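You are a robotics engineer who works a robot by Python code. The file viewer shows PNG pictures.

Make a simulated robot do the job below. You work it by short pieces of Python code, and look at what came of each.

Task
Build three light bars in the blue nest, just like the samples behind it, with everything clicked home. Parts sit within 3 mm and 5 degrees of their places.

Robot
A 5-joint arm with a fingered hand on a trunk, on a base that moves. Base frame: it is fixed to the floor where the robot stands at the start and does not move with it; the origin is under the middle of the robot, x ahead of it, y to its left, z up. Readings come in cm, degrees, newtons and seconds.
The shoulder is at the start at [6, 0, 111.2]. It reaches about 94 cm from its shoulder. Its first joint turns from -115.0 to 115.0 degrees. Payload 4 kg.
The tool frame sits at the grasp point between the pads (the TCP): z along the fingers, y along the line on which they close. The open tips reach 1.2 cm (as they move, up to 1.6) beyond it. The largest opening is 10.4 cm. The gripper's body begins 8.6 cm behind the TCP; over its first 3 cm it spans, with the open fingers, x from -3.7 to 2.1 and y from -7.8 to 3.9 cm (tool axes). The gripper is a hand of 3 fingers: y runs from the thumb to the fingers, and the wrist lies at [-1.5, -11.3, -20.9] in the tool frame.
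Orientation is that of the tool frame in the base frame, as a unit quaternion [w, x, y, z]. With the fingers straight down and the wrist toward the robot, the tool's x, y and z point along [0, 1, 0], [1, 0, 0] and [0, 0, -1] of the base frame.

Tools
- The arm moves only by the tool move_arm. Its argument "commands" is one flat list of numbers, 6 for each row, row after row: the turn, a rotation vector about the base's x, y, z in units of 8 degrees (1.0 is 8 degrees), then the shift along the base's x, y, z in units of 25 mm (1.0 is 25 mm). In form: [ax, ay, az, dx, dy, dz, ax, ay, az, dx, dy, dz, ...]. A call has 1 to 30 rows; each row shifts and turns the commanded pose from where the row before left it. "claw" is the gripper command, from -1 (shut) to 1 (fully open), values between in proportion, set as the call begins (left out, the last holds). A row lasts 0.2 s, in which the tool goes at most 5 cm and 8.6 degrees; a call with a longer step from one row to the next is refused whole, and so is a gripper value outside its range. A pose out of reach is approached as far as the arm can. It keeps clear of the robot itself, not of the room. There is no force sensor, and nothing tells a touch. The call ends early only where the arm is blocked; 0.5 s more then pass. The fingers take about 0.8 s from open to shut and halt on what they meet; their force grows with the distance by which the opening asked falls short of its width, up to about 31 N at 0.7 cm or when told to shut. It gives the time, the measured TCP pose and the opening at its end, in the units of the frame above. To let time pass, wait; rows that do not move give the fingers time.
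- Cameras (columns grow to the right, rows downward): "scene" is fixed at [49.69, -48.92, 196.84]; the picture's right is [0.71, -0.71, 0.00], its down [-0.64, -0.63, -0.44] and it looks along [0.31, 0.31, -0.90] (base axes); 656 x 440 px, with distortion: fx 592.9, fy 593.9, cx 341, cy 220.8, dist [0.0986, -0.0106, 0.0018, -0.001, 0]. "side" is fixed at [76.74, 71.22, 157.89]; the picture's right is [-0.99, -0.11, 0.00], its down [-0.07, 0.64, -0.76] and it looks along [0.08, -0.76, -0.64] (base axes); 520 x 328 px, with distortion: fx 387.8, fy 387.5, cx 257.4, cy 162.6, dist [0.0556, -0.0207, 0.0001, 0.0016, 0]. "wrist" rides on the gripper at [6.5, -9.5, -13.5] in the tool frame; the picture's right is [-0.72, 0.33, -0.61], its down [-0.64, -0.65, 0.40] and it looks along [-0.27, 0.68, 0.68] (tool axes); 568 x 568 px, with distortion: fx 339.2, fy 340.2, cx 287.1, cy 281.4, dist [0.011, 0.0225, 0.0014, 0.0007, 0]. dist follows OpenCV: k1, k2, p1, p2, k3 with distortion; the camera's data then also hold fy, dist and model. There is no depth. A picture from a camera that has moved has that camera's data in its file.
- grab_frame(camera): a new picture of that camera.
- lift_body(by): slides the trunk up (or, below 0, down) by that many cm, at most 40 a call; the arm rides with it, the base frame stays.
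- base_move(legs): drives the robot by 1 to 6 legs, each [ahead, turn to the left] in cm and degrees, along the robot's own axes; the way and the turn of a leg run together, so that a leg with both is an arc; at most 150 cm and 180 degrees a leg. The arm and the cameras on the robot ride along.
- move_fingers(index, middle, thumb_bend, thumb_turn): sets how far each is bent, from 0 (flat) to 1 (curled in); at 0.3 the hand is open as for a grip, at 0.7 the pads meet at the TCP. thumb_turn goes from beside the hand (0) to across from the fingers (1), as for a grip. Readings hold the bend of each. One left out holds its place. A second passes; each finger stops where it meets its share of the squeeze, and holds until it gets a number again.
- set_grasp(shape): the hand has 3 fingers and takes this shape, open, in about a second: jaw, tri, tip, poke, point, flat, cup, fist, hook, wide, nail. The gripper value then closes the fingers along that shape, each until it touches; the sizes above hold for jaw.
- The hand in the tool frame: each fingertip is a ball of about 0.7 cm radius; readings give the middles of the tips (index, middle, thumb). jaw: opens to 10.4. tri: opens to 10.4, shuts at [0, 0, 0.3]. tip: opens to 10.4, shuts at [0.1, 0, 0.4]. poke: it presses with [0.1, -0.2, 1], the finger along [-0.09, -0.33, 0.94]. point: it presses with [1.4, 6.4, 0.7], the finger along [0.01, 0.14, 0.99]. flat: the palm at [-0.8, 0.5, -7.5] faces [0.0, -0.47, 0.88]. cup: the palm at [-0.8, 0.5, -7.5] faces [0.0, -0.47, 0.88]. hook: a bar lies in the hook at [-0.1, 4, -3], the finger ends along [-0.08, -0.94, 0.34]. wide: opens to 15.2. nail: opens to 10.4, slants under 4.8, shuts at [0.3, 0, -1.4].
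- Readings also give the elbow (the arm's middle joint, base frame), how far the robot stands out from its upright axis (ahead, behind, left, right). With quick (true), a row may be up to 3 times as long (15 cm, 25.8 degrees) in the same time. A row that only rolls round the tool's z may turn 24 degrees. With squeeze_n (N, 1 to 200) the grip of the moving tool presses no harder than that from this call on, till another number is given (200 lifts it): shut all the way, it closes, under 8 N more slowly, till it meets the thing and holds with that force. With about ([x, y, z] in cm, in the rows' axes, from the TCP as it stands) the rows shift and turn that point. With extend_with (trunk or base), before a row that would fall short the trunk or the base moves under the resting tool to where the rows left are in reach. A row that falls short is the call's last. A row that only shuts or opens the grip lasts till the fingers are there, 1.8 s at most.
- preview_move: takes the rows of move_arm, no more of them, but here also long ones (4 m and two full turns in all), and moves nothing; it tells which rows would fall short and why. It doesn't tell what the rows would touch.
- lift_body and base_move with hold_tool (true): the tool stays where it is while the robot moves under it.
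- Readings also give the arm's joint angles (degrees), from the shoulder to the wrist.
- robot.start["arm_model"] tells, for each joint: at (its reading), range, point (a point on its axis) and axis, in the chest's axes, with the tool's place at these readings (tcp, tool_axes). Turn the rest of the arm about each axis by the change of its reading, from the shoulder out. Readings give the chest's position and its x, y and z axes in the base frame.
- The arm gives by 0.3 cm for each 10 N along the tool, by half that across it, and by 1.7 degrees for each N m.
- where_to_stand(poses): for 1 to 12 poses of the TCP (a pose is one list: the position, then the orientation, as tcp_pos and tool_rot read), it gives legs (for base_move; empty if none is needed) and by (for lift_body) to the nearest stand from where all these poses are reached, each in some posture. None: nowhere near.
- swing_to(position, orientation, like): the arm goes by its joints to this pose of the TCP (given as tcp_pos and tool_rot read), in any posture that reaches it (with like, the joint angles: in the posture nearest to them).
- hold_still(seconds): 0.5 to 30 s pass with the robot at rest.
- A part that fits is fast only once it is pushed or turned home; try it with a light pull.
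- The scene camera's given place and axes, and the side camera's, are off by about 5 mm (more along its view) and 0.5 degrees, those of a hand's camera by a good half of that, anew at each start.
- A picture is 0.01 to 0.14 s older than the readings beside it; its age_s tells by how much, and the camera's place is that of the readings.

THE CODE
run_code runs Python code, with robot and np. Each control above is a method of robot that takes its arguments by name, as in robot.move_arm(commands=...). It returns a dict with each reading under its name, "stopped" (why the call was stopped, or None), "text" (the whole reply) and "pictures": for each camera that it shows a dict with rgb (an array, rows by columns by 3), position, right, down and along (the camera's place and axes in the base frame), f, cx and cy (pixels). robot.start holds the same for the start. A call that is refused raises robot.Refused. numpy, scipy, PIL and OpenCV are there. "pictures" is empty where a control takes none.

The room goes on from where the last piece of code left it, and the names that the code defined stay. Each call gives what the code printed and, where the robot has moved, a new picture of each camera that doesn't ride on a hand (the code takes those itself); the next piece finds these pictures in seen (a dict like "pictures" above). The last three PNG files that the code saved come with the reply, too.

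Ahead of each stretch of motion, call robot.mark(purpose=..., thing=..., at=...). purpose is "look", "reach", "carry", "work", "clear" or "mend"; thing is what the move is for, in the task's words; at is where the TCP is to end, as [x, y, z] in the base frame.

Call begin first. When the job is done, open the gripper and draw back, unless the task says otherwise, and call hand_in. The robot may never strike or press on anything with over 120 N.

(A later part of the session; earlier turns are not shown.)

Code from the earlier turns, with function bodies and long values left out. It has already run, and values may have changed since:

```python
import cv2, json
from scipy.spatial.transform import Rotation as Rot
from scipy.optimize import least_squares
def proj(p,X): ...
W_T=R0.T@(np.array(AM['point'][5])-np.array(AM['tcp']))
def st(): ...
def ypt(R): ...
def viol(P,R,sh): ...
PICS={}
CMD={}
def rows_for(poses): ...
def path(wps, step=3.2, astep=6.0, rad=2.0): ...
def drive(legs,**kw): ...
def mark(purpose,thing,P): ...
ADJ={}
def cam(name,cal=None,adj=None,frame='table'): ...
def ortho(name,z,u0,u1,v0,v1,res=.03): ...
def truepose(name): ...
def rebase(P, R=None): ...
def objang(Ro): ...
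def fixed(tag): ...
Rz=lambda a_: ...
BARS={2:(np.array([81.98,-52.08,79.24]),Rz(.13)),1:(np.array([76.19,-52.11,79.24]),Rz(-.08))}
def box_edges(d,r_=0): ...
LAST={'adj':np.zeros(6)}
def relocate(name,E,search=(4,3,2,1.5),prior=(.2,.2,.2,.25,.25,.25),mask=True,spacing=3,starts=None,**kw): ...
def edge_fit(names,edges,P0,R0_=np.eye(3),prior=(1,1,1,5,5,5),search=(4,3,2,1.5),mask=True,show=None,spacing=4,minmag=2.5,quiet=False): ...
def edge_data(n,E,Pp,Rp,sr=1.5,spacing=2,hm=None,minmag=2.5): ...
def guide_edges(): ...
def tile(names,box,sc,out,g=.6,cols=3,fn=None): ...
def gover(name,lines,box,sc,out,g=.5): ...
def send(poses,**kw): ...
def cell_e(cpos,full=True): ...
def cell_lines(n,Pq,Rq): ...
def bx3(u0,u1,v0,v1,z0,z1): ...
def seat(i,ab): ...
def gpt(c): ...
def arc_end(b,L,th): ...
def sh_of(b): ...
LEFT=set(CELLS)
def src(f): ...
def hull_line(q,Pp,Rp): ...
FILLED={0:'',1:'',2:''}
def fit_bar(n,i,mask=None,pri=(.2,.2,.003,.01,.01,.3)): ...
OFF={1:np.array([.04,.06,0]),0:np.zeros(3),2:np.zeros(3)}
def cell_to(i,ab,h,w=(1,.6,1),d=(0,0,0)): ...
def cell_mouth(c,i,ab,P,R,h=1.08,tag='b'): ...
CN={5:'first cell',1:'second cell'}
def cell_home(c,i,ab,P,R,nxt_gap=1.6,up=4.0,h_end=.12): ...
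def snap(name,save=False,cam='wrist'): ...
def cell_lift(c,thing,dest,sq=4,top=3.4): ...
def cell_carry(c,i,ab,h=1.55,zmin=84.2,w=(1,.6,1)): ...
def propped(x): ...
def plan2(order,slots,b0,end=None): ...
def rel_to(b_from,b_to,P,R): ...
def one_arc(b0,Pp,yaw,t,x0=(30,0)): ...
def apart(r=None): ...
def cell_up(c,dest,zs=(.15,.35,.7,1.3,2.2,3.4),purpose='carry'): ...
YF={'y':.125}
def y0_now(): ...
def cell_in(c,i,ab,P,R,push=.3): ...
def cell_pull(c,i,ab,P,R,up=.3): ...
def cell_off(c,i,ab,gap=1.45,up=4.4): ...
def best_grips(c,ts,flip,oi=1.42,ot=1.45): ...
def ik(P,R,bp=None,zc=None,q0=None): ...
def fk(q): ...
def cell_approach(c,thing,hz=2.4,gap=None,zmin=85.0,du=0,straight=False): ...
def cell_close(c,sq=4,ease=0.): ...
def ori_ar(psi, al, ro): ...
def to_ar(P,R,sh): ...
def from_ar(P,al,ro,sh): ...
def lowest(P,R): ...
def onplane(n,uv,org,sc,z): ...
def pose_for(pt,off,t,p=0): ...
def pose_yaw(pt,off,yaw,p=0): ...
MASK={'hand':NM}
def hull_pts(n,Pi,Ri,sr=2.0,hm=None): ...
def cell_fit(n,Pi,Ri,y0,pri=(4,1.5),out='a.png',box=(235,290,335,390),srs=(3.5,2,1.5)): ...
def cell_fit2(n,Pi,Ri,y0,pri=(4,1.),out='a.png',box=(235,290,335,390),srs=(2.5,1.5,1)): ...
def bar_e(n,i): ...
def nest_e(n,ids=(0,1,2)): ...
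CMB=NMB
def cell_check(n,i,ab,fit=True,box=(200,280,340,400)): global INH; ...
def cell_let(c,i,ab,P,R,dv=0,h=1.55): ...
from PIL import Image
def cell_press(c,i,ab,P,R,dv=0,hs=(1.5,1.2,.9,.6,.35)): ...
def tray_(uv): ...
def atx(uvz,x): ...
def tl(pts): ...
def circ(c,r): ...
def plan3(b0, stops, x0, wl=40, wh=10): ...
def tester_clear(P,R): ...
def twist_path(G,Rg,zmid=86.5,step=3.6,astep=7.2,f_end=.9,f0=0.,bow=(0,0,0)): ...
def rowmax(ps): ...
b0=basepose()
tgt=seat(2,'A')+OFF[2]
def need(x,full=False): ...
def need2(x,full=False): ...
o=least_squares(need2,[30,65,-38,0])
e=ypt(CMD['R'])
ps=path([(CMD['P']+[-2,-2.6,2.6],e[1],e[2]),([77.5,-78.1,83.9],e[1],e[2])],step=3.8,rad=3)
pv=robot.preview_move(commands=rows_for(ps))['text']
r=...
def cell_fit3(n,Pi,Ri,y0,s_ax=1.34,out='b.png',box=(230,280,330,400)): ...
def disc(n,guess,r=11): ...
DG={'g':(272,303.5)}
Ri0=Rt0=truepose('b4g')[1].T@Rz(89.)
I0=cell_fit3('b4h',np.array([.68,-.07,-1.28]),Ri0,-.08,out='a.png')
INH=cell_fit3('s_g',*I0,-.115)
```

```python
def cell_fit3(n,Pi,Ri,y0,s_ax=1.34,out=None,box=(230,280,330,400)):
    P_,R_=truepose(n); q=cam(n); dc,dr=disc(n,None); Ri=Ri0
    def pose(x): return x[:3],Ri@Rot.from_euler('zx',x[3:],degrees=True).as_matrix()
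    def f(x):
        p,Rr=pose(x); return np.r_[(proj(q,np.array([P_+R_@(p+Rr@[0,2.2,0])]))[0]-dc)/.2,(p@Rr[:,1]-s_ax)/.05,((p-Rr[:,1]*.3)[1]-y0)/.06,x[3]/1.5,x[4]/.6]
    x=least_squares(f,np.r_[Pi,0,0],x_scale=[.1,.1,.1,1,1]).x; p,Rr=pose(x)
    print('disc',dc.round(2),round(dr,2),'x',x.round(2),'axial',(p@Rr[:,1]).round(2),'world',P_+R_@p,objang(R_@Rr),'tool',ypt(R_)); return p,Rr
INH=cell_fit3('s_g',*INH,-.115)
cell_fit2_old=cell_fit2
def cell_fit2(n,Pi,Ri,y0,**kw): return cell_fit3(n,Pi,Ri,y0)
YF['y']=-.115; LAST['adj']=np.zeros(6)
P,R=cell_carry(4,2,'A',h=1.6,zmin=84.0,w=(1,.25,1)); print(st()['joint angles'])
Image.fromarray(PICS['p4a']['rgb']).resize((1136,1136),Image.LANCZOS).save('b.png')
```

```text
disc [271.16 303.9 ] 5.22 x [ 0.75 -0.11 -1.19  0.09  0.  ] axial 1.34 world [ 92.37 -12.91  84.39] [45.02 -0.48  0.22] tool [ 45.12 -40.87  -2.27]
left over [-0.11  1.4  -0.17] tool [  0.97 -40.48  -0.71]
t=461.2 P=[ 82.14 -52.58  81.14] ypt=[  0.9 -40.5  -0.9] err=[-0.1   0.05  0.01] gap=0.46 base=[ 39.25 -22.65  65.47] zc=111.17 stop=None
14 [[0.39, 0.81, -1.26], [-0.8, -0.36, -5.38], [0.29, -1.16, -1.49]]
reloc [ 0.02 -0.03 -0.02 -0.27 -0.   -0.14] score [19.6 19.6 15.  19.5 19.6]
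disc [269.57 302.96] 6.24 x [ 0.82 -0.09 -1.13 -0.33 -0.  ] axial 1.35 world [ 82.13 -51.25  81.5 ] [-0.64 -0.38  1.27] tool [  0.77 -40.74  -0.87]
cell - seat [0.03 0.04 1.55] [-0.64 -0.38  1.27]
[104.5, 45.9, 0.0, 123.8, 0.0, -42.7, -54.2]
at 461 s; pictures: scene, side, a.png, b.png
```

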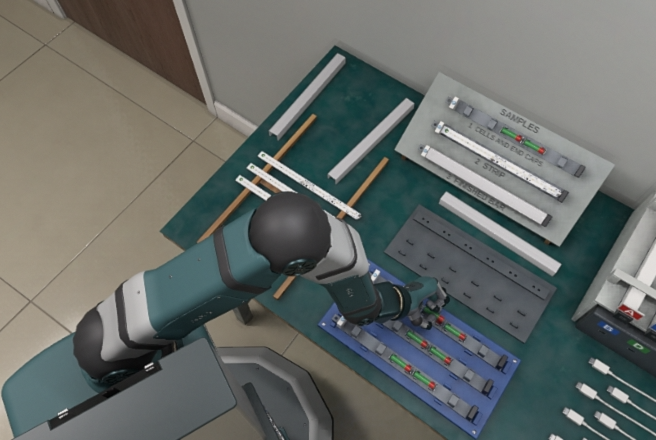

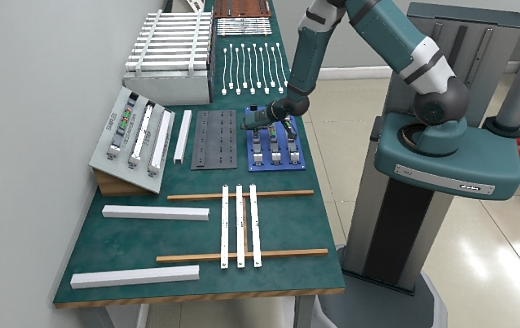

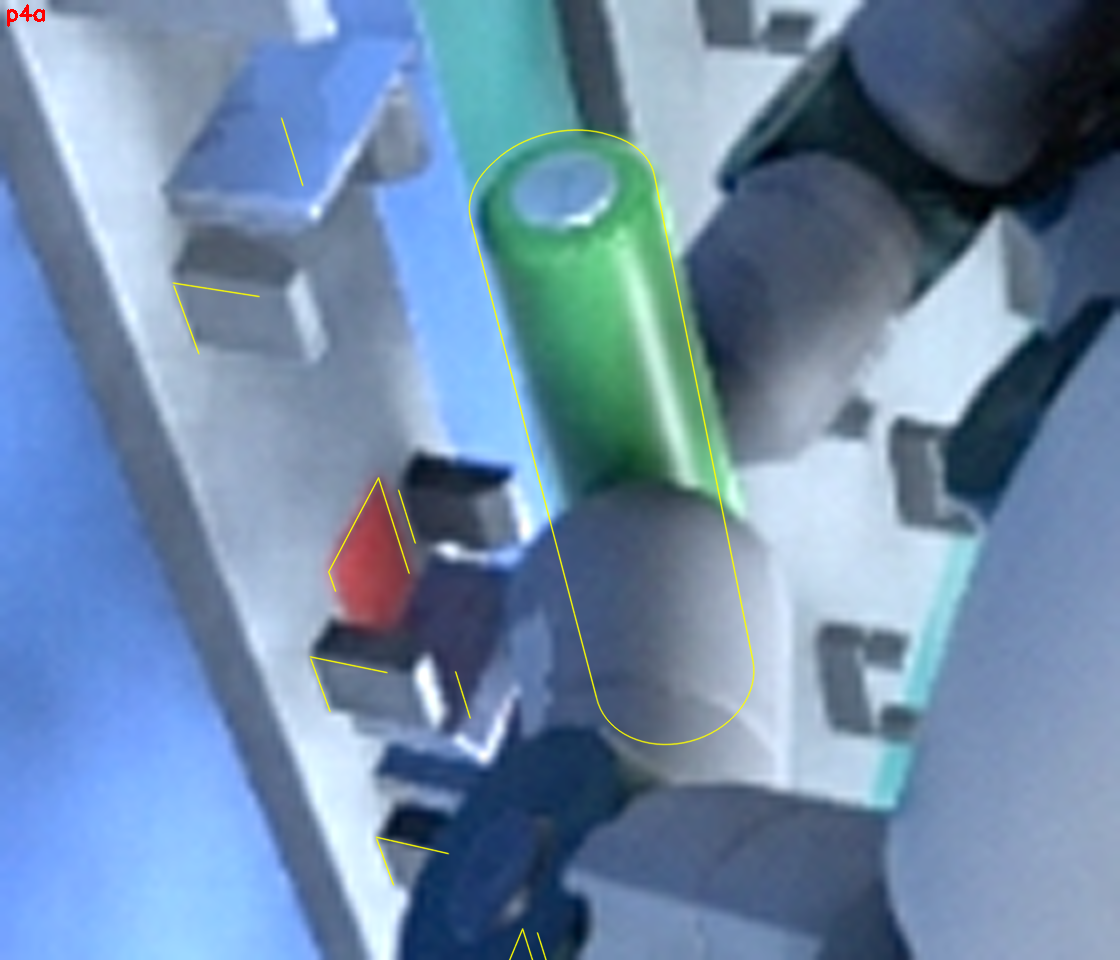

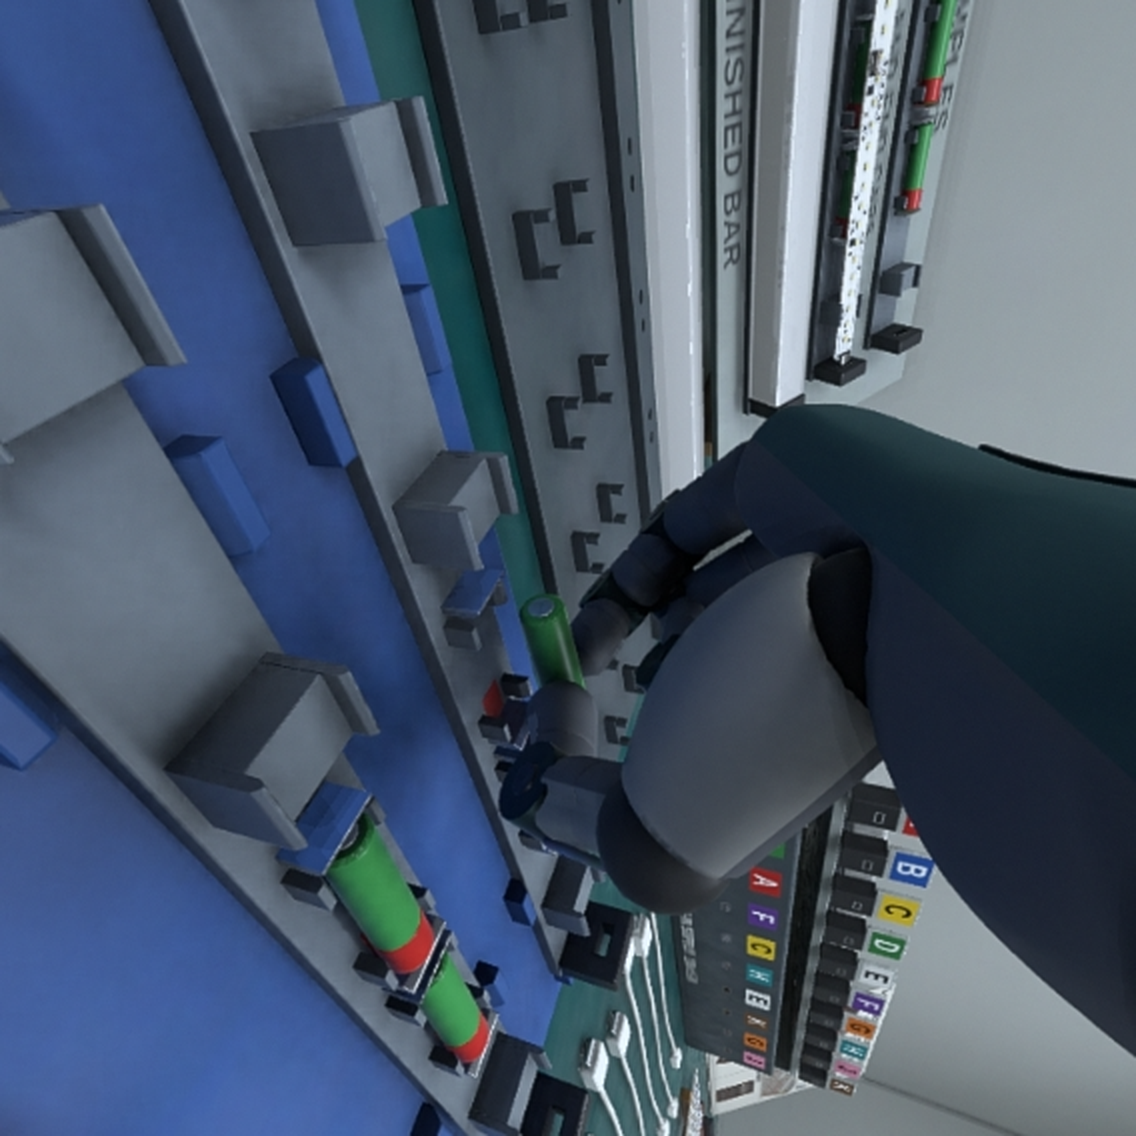

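```python
def cell_fit3(n,Pi,Ri,y0,s_ax=1.34,dc=None,out=None,box=(230,280,330,400)):
    P_,R_=truepose(n); hm=cv2.dilate(MASK['hand'],np.ones((5,5),np.uint8)); q=cam(n); x=np.r_[Pi,Rot.from_matrix(Ri0.T@Ri).as_euler('zxy',degrees=True)[:2]]
    def pose(x): return x[:3],Ri0@Rot.from_euler('zx',x[3:],degrees=True).as_matrix()
    for sr in (3,2,1.2):
        p,Rr=pose(x); Pp,Rp=P_+R_@p,R_@Rr; q_,X,U,N=edge_data(n,cell_e(Rp.T@(q['position']-Pp))[:2],Pp,Rp,sr,1,hm,4)
        def f(x):
            p,Rr=pose(x); e=list((proj(q,np.array([P_+R_@(p+Rr@[0,2.2,0])]))[0]-dc)/.2)+[(p@Rr[:,1]-s_ax)/.06,((p-Rr[:,1]*.3)[1]-y0)/.07,x[3]/2.5,x[4]/2.]
            return np.r_[e,np.tanh(((proj(q,P_+R_@p+X@(R_@Rr).T)-U)*N).sum(1)/1.)*1.0]
        x=least_squares(f,x,x_scale=[.1,.1,.1,1,1]).x
    p,Rr=pose(x); print('x',x.round(2),'axial',(p@Rr[:,1]).round(2),'cell - seat',P_+R_@p-tgt,objang(R_@Rr),'tool',ypt(R_))
    if out: gover(n,cell_lines(n,P_+R_@p,R_@Rr),box,8,out,g=.9)
    return p,Rr
for y0 in (-.03,-.09): I1=cell_fit3('p4a',*INH,y0,dc=np.array([270.2,303.3]),out='a.png')
tile(['p4a'],(380,130,470,220),10,'b.png',cols=1,g=.8)
```

```text
x [ 0.77 -0.05 -1.18  1.1  -1.05] axial 1.34 cell - seat [0.08 0.04 1.63] [ 0.8 -1.4  1.3] tool [  0.77 -40.74  -0.87]
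x [ 0.76 -0.09 -1.21  0.46 -1.43] axial 1.35 cell - seat [0.04 0.05 1.65] [ 0.18 -1.79  1.29] tool [  0.77 -40.74  -0.87]
at 461 s; pictures: a.png, b.png
```

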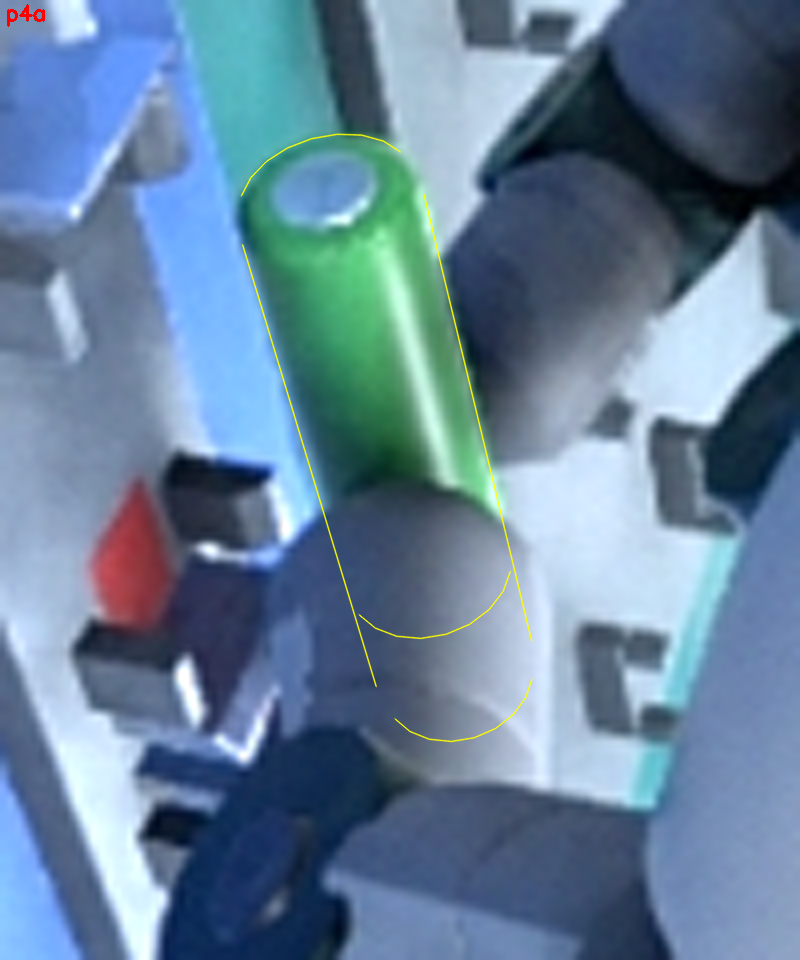

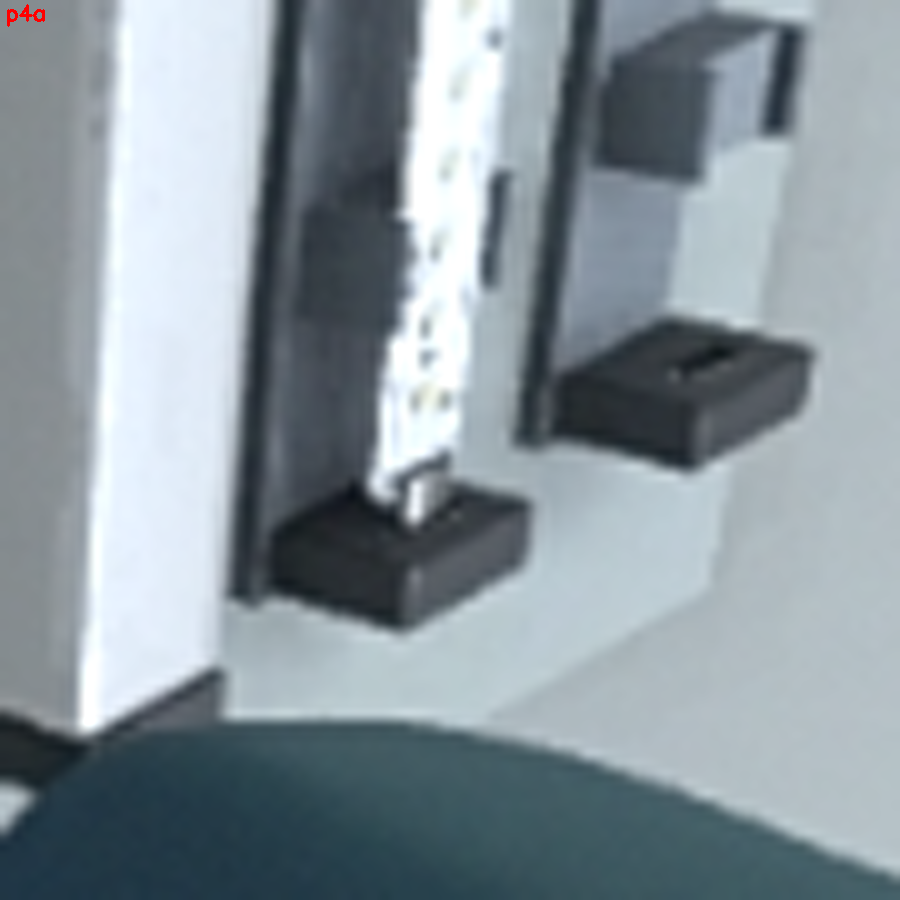

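```python
INH=I1; P,R=truepose('p4a'); rebase(P,R); G,Rg=cell_to(2,'A',0,w=(.5,.25,1)); mark('work',CN[4],G); print(G-P)
r=send([(G+[0,0,z_],Rg) for z_ in (1.35,1.05,.75,.45,.12,-.2)]); print(r['fingertips']); n='p4c'; snap(n)
P,R=cell_check(n,2,'A',fit=False,box=(200,270,340,400)); print('lag',P-CMD['P'])
```

```text
left over [-0.55  1.84 -0.21] tool [  0.86 -39.5   -0.18]
[-0.05 -0.04 -1.68]
t=462.8 P=[ 82.03 -52.61  79.44] ypt=[  0.9 -39.4  -0.2] err=[-0.18  0.03  0.14] gap=0.53 base=[ 39.21 -22.64  65.46] zc=111.18 stop=None
[[0.4, 0.79, -1.43], [-0.8, -0.36, -5.38], [0.21, -1.27, -1.51]]
reloc [ 0.14 -0.09  0.02 -0.21  0.09  0.03] score [19. 19. 19.]
cell - seat [ 0.01 -0.03 -0.05] [-0.11 -0.73  1.84]
lag [ 0.01 -0.04  0.15]
at 463 s; pictures: scene, side, a.png
```

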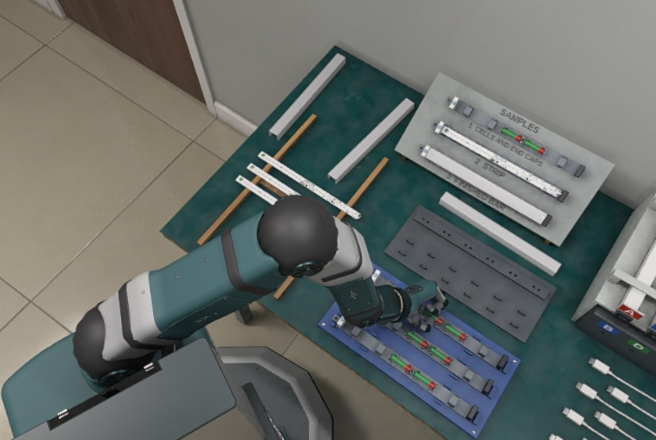

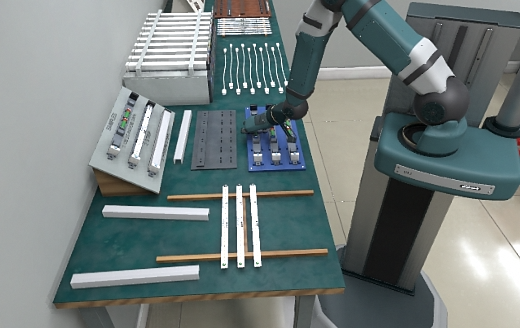

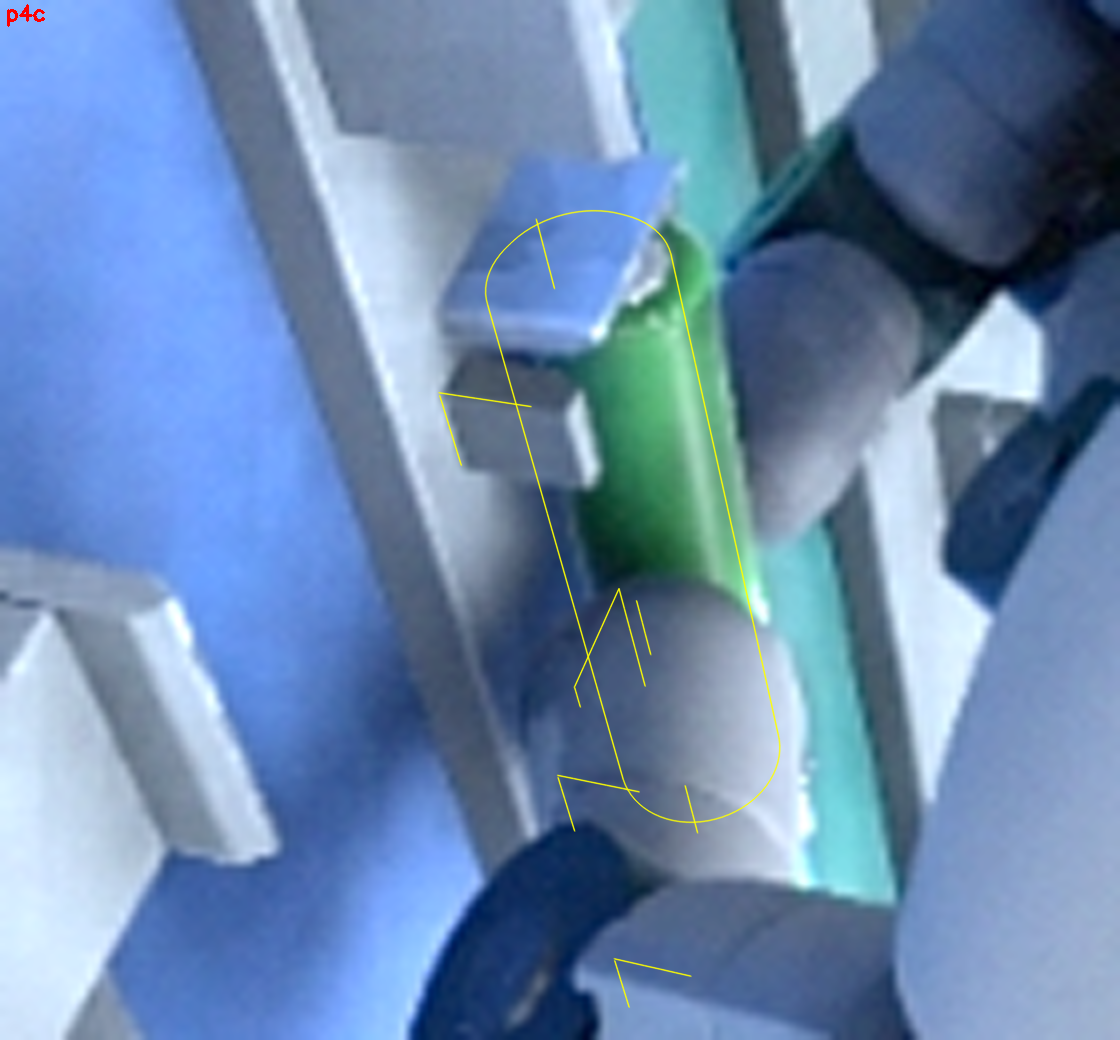

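```python
G=CMD['P'].copy(); r=send([(G+[0,0,-.15],CMD['R']),(G+[0,0,-.3],CMD['R'])]); print(r['fingertips']); n='p4d'; snap(n)
P,R=cell_check(n,2,'A',fit=False,box=(200,270,340,400)); print('lag',P-CMD['P'])
```

```text
t=463.5 P=[ 82.05 -52.64  79.4 ] ypt=[  0.7 -39.6  -0.4] err=[-0.16  0.01  0.4 ] gap=0.57 base=[ 38.97 -22.61  65.46] zc=111.19 stop=None
[[0.4, 0.79, -1.43], [-0.75, -0.24, -5.62], [0.21, -1.27, -1.51]]
reloc [ 0.07  0.01  0.   -0.21 -0.01 -0.04] score [19.1 19.1  9.8 19.1  9.8 19.1 18.9 19.1]
cell - seat [ 0.04 -0.06 -0.08] [-0.21 -0.85  1.59]
lag [ 0.04 -0.06  0.42]
at 464 s; pictures: scene, side, a.png
```

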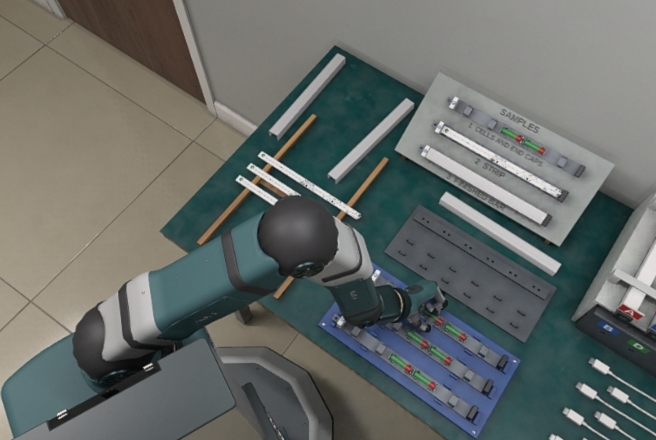

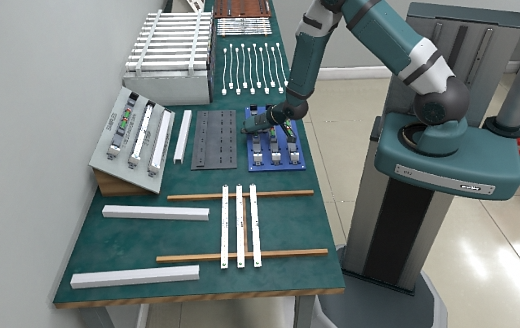

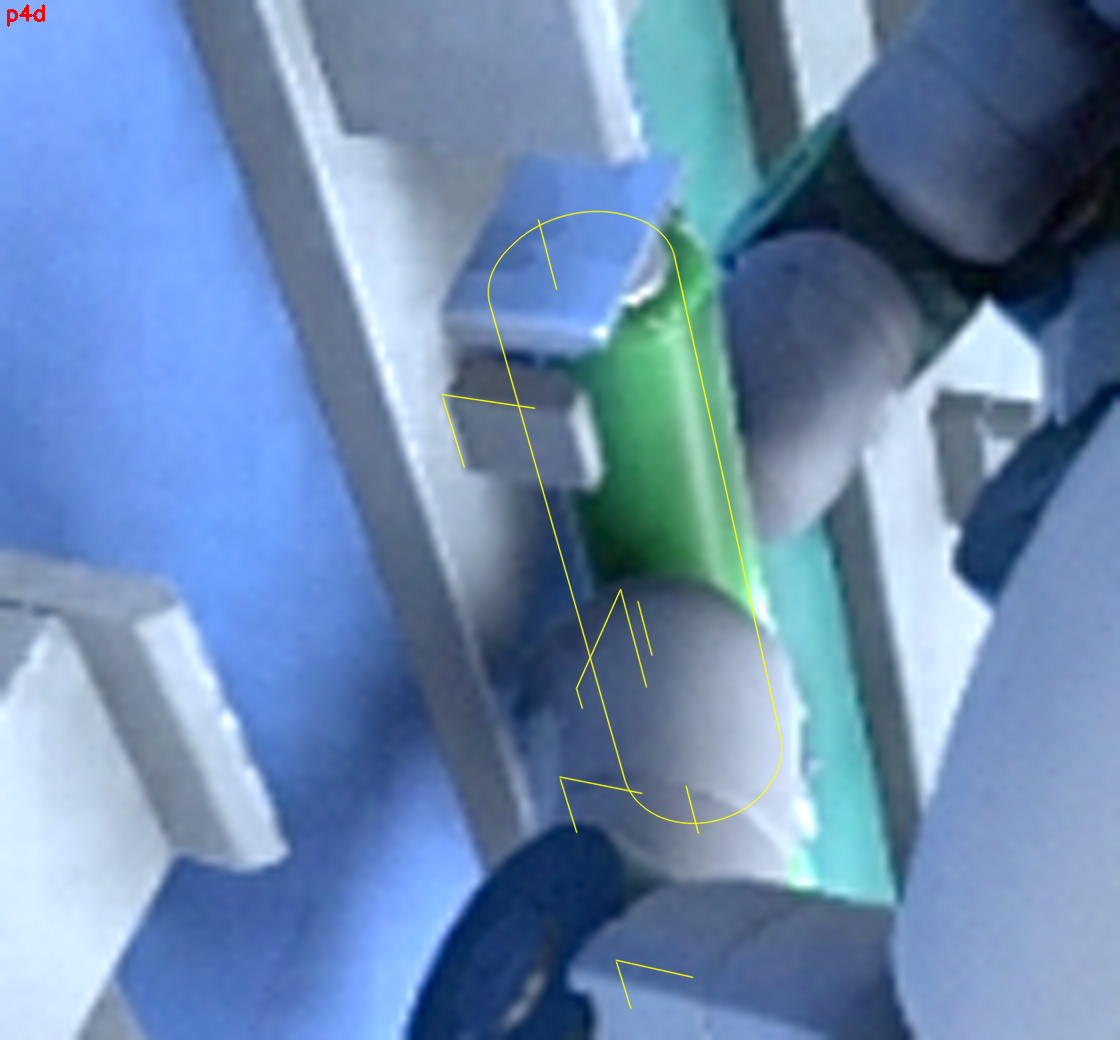

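```python
cell_fit2=cell_fit2_old
P,R=cell_let(4,2,'A',P,R,dv=.3,h=1.55)
```

```text
t=465.1 P=[ 82.08 -52.77  79.35] ypt=[  0.8 -39.2  -0.1] err=[-0.13 -0.12 -0.09] gap=1.62 base=[ 39.25 -22.76  65.47] zc=111.21 stop=None
t=466.1 P=[ 82.12 -52.    80.67] ypt=[  0.8 -39.2  -0.5] err=[ 0.03  0.03 -0.06] gap=1.62 base=[ 39.25 -22.75  65.47] zc=111.21 stop=None
[[0.3, 1.51, -1.41], [-0.91, -0.46, -4.66], [0.17, -1.56, -1.48]]
reloc [-0.01  0.   -0.01 -0.15  0.01  0.03] score [19.8 19.8 10.8 18.9 11.1 19.8]
pinch - seat [0.09 0.21 1.52]
at 466 s; pictures: scene, side, a.png
```

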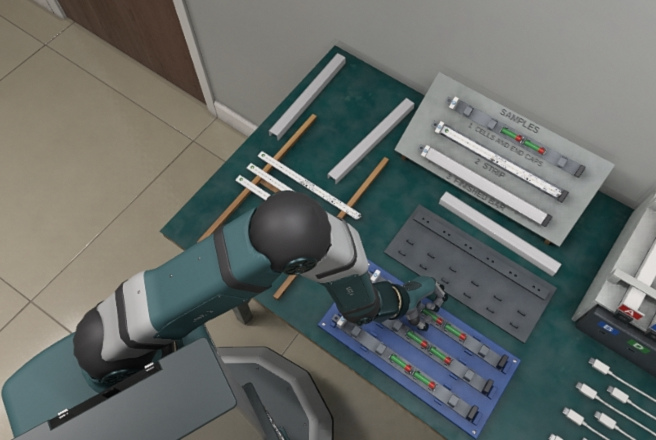

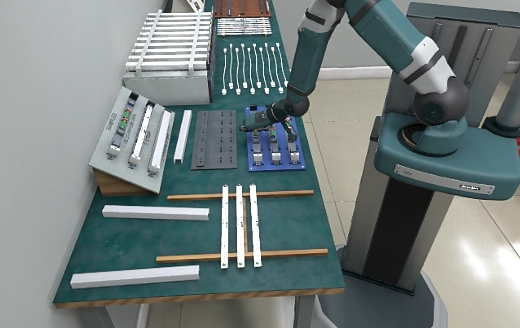

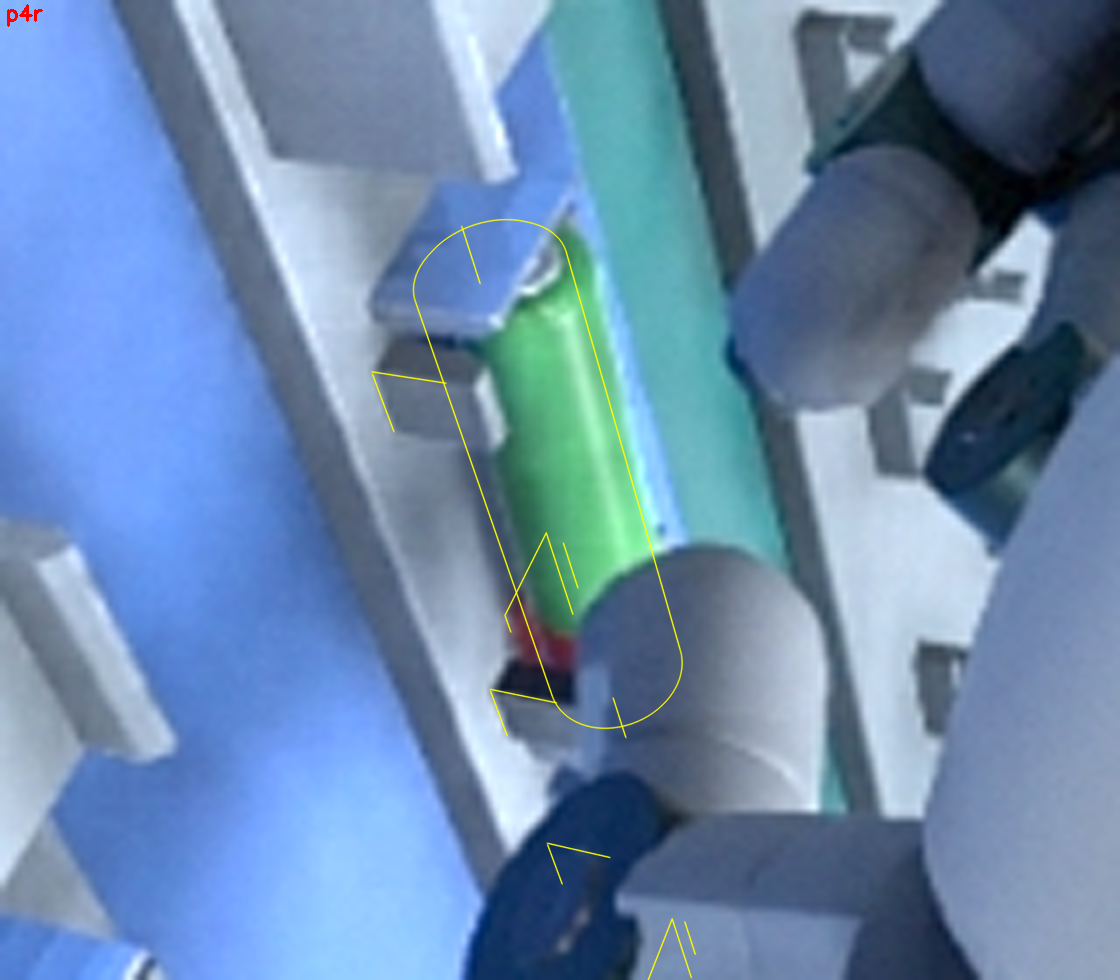

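```python
P,R=cell_press(4,2,'A',P,R,dv=.4,hs=(1.5,1.2,.9,.6,.4))
```

```text
t=467.0 P=[ 82.   -51.89  80.66] ypt=[  0.8 -39.2  -0.5] err=[-0.1   0.04 -0.02] gap=0.51 base=[ 39.25 -22.75  65.47] zc=111.21 stop=None
[[0.4, 0.61, -1.33], [-0.91, -0.46, -4.66], [0.18, -1.26, -1.48]]
t=468.1 P=[ 82.13 -51.96  80.3 ] ypt=[  0.6 -39.2  -0.9] err=[ 0.03 -0.03  0.72] gap=0.0 base=[ 39.02 -22.65  65.45] zc=111.16 stop=None
[[0.39, 0.28, -1.47], [-0.96, -0.34, -5.04], [0.16, -0.92, -1.57]]
reloc [ 0.02 -0.07  0.   -0.2  -0.07  0.02] score [20.1 20.1 20.1 20.  20.1 12.9 20.1 20.1]
pinch - seat [0.13 0.33 1.15] lag [ 0.13 -0.07  0.75]
at 468 s; pictures: scene, side, a.png
```

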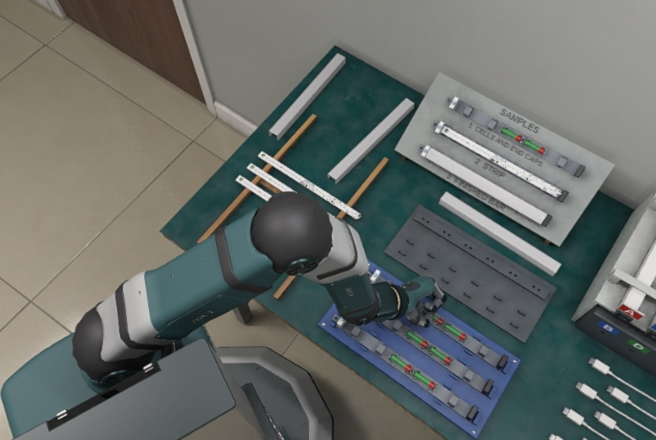

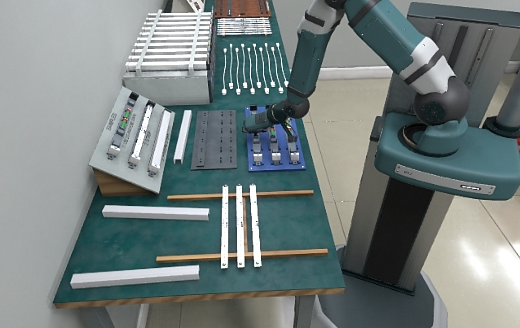

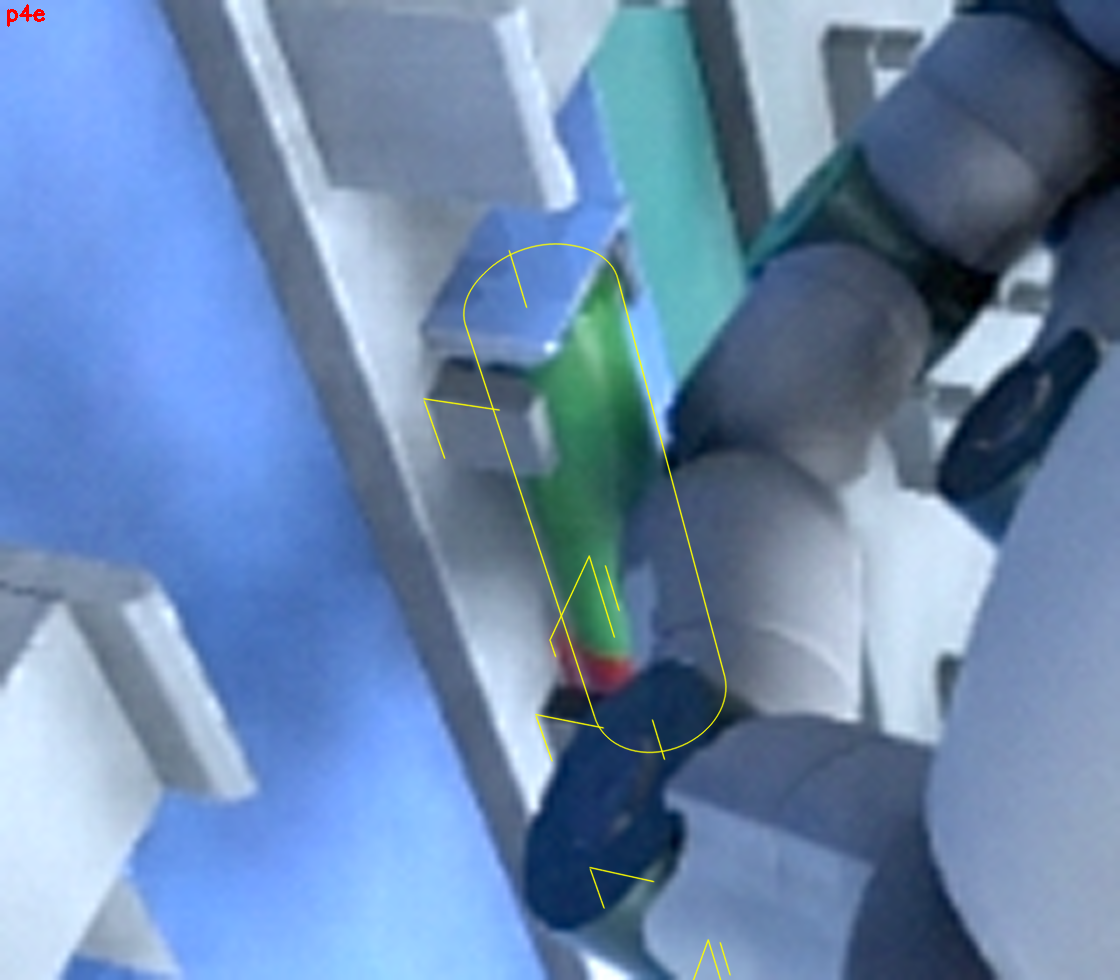

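```python
G=CMD['P'].copy(); Rn=CMD['R']; mark('clear',CN[4],G+[0,0,4.8]); FILLED[2]='AB'; LEFT.discard(4)
r=send([(G+[0,0,z_],Rn) for z_ in (1.1,2.8,4.8)]); n='p4f'; snap(n); fixed('n9')
P,R=relocate(n,nest_e(n),mask=CMB,spacing=2,prior=(.2,.2,.2,.2,.2,.2))
for k in range(3):
    Pb,Rb=fit_bar(n,k,mask=CMB); print(k,Pb-BARS[k][0],objang(Rb)[0]-objang(BARS[k][1])[0])
gover(n,[hull_line(cam(n),seat(i_,ab_)+OFF[i_],BARS[i_][1]) for i_ in (1,2) for ab_ in 'AB'],(100,270,300,568),4,'a.png',g=.8)
Image.fromarray(PICS[n]['rgb']).resize((1136,1136),Image.LANCZOS).save('b.png')
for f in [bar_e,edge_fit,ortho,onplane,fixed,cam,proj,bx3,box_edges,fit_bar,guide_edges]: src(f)
```

```text
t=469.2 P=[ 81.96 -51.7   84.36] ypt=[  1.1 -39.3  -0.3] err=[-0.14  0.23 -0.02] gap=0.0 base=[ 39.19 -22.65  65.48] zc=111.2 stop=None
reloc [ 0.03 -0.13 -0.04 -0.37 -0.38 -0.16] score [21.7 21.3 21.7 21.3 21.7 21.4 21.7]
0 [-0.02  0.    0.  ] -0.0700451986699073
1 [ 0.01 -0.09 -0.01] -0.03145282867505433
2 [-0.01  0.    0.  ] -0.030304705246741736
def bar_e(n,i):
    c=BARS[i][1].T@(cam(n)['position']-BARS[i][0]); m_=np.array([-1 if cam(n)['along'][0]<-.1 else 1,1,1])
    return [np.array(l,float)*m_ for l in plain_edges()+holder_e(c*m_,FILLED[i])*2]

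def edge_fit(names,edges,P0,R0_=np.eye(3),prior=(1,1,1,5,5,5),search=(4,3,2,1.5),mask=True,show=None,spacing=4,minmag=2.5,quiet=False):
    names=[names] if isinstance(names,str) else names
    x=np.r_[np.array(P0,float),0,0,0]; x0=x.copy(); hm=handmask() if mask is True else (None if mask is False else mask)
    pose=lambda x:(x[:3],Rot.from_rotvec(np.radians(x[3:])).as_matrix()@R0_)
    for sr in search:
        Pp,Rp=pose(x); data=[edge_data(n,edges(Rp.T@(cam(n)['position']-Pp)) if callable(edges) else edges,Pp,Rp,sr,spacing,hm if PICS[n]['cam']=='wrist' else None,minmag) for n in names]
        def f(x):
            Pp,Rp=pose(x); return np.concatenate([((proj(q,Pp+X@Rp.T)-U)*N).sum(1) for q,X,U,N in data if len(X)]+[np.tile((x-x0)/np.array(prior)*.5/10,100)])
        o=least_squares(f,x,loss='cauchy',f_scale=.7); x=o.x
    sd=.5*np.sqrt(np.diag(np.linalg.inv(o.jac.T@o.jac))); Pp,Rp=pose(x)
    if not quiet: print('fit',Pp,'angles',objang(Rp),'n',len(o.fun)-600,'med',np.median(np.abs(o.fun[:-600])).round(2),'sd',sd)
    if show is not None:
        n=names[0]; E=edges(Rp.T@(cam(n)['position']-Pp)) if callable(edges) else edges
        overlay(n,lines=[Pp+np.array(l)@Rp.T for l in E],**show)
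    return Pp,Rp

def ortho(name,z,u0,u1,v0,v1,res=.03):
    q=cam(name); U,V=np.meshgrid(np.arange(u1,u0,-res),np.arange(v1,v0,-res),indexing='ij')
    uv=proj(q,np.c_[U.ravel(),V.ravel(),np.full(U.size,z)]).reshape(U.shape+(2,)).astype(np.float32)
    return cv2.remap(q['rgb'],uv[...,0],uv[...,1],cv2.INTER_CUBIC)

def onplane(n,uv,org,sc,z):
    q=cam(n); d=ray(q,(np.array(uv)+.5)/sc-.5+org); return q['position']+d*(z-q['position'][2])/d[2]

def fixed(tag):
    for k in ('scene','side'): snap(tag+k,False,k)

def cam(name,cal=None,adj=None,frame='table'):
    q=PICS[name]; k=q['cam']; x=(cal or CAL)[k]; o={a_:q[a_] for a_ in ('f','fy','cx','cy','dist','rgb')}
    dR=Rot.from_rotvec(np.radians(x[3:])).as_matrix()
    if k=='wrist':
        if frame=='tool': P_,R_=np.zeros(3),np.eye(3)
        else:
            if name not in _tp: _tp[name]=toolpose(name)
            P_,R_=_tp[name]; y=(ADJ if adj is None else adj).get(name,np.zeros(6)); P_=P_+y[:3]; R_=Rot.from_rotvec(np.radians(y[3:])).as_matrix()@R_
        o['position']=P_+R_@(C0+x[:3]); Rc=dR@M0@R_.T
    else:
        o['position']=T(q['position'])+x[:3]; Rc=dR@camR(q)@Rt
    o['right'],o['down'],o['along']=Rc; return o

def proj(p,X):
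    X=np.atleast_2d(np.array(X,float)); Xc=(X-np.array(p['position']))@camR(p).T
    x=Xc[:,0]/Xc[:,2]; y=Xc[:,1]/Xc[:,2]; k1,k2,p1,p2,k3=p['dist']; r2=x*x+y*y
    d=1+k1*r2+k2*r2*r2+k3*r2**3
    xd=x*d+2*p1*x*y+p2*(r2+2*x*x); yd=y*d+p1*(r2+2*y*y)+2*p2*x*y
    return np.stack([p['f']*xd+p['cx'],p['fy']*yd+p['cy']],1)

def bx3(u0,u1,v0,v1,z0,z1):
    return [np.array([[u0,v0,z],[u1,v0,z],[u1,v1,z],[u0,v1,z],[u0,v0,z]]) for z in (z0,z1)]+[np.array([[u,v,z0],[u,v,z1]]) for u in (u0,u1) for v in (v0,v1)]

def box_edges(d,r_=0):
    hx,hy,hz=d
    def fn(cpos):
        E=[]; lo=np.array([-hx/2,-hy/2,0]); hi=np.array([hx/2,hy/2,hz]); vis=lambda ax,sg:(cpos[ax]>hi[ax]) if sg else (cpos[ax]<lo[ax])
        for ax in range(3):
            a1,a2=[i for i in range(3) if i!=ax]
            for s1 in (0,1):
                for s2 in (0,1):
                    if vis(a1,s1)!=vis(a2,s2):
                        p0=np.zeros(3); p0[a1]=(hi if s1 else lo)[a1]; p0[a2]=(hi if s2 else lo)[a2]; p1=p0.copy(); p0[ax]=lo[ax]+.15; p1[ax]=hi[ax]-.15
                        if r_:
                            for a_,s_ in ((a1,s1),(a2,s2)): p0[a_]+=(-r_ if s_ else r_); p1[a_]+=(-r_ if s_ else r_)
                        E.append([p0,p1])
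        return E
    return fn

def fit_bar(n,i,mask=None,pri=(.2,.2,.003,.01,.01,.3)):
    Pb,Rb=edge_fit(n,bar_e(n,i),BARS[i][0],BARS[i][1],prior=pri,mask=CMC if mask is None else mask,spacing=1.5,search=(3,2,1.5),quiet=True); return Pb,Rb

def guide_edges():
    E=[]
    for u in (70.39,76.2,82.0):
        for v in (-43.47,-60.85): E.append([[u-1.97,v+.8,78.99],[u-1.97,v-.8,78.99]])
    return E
at 469 s; pictures: scene, side, a.png, b.png
```

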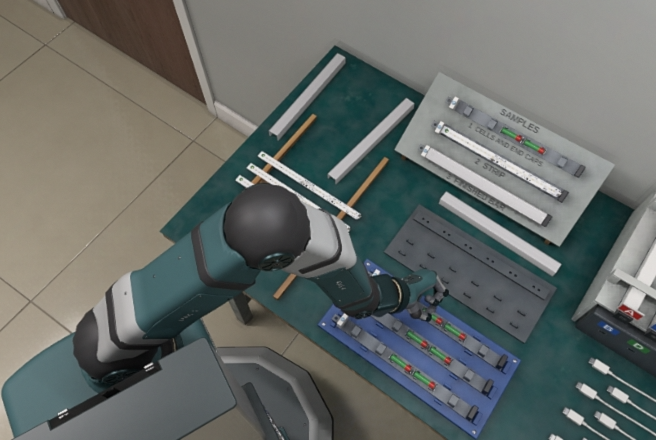

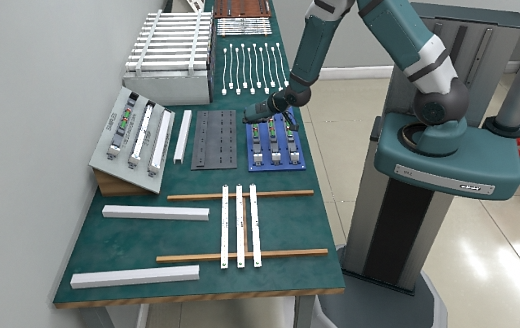

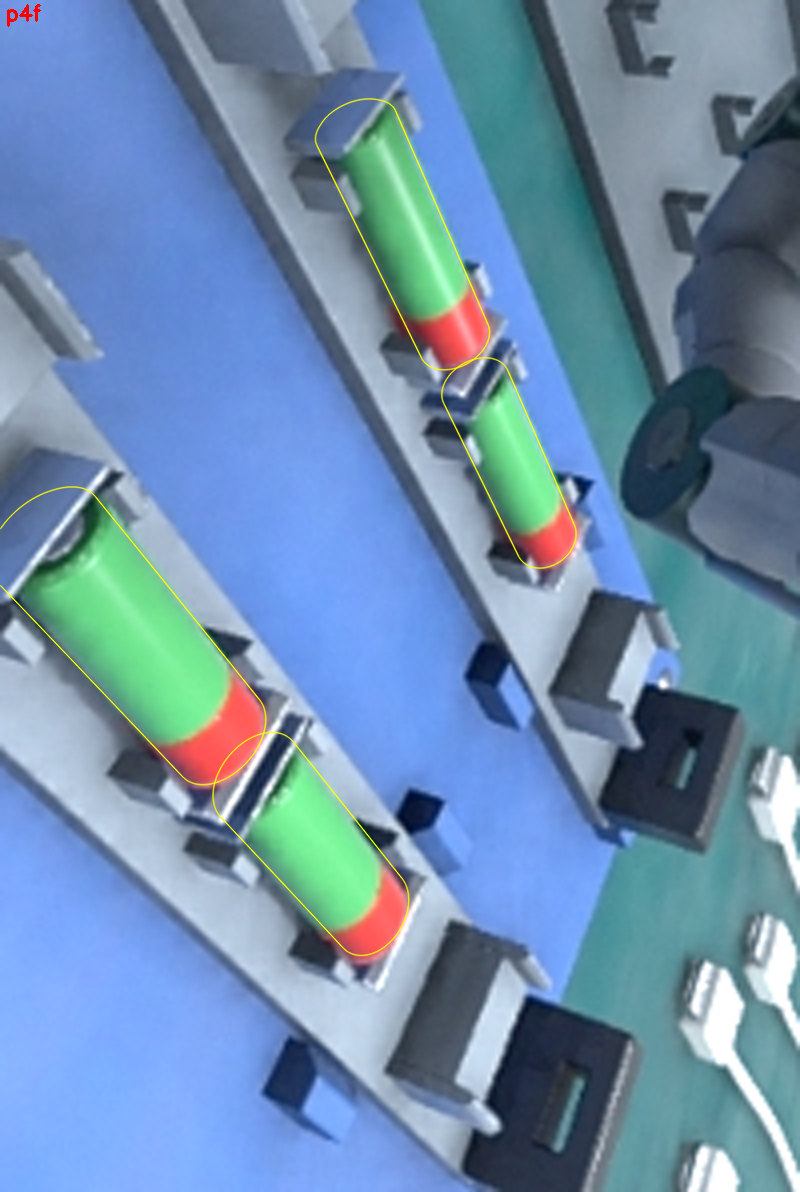

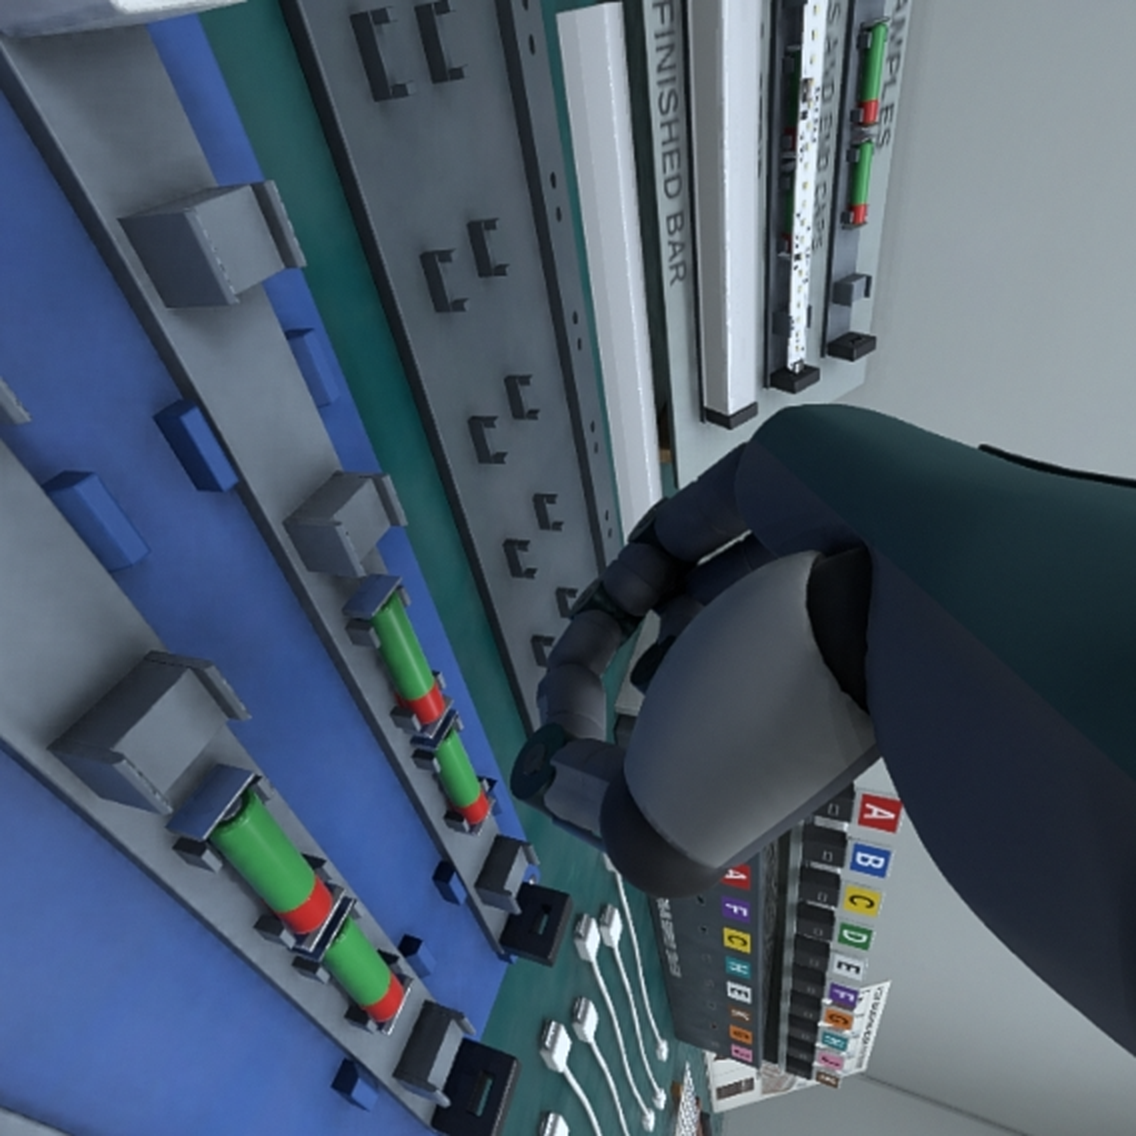

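```python
for n in ('s_a','s_b','s_c','s_d','s_e','s_f','s_g'):
    ADJ[n]=np.zeros(6); q=cam(n); print(n,q['position'].round(1),np.round(q['along'],2))
def orth(n,z,u0,u1,v0,v1,res=.025,g=1.):
    im=ortho(n,z,u0,u1,v0,v1,res).copy(); im=(255*(im/255.)**g).astype(np.uint8)
    for u in np.arange(np.ceil(u0),u1): cv2.line(im,(0,int((u1-u)/res)),(12,int((u1-u)/res)),(255,0,0),1); cv2.putText(im,'%d'%u,(14,int((u1-u)/res)+4),0,.35,(255,0,0),1)
    for v in np.arange(np.ceil(v0),v1): cv2.line(im,(int((v1-v)/res),0),(int((v1-v)/res),10),(255,0,0),1); cv2.putText(im,'%d'%v,(int((v1-v)/res)-8,22),0,.35,(255,0,0),1)
    cv2.putText(im,n,(40,50),0,.7,(255,255,0),2); return im
Image.fromarray(np.concatenate([orth(n,79.3,82.5,94,-29,4) for n in ('s_e','s_g','s_b')],0)).save('a.png')
Image.fromarray(np.concatenate([orth(n,79.3,82.5,94,-29,4) for n in ('s_a','s_c','s_d')],0)).save('b.png')
```

```text
s_a [76.1 -8.2 98.7] [ 0.69  0.2  -0.69]
s_b [ 60.5 -15.1  94.8] [ 0.66  0.58 -0.48]
s_c [75.7 -4.4 93.9] [ 0.77  0.4  -0.49]
s_d [88.7 -6.6 96. ] [ 0.8   0.16 -0.57]
s_e [ 75.9 -16.2  94.2] [ 0.73  0.13 -0.67]
s_f [72.2 -7.7 90.7] [ 0.71  0.58 -0.4 ]
s_g [ 76.5 -10.9  89.7] [ 0.95  0.06 -0.31]
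at 469 s; pictures: a.png, b.png
```

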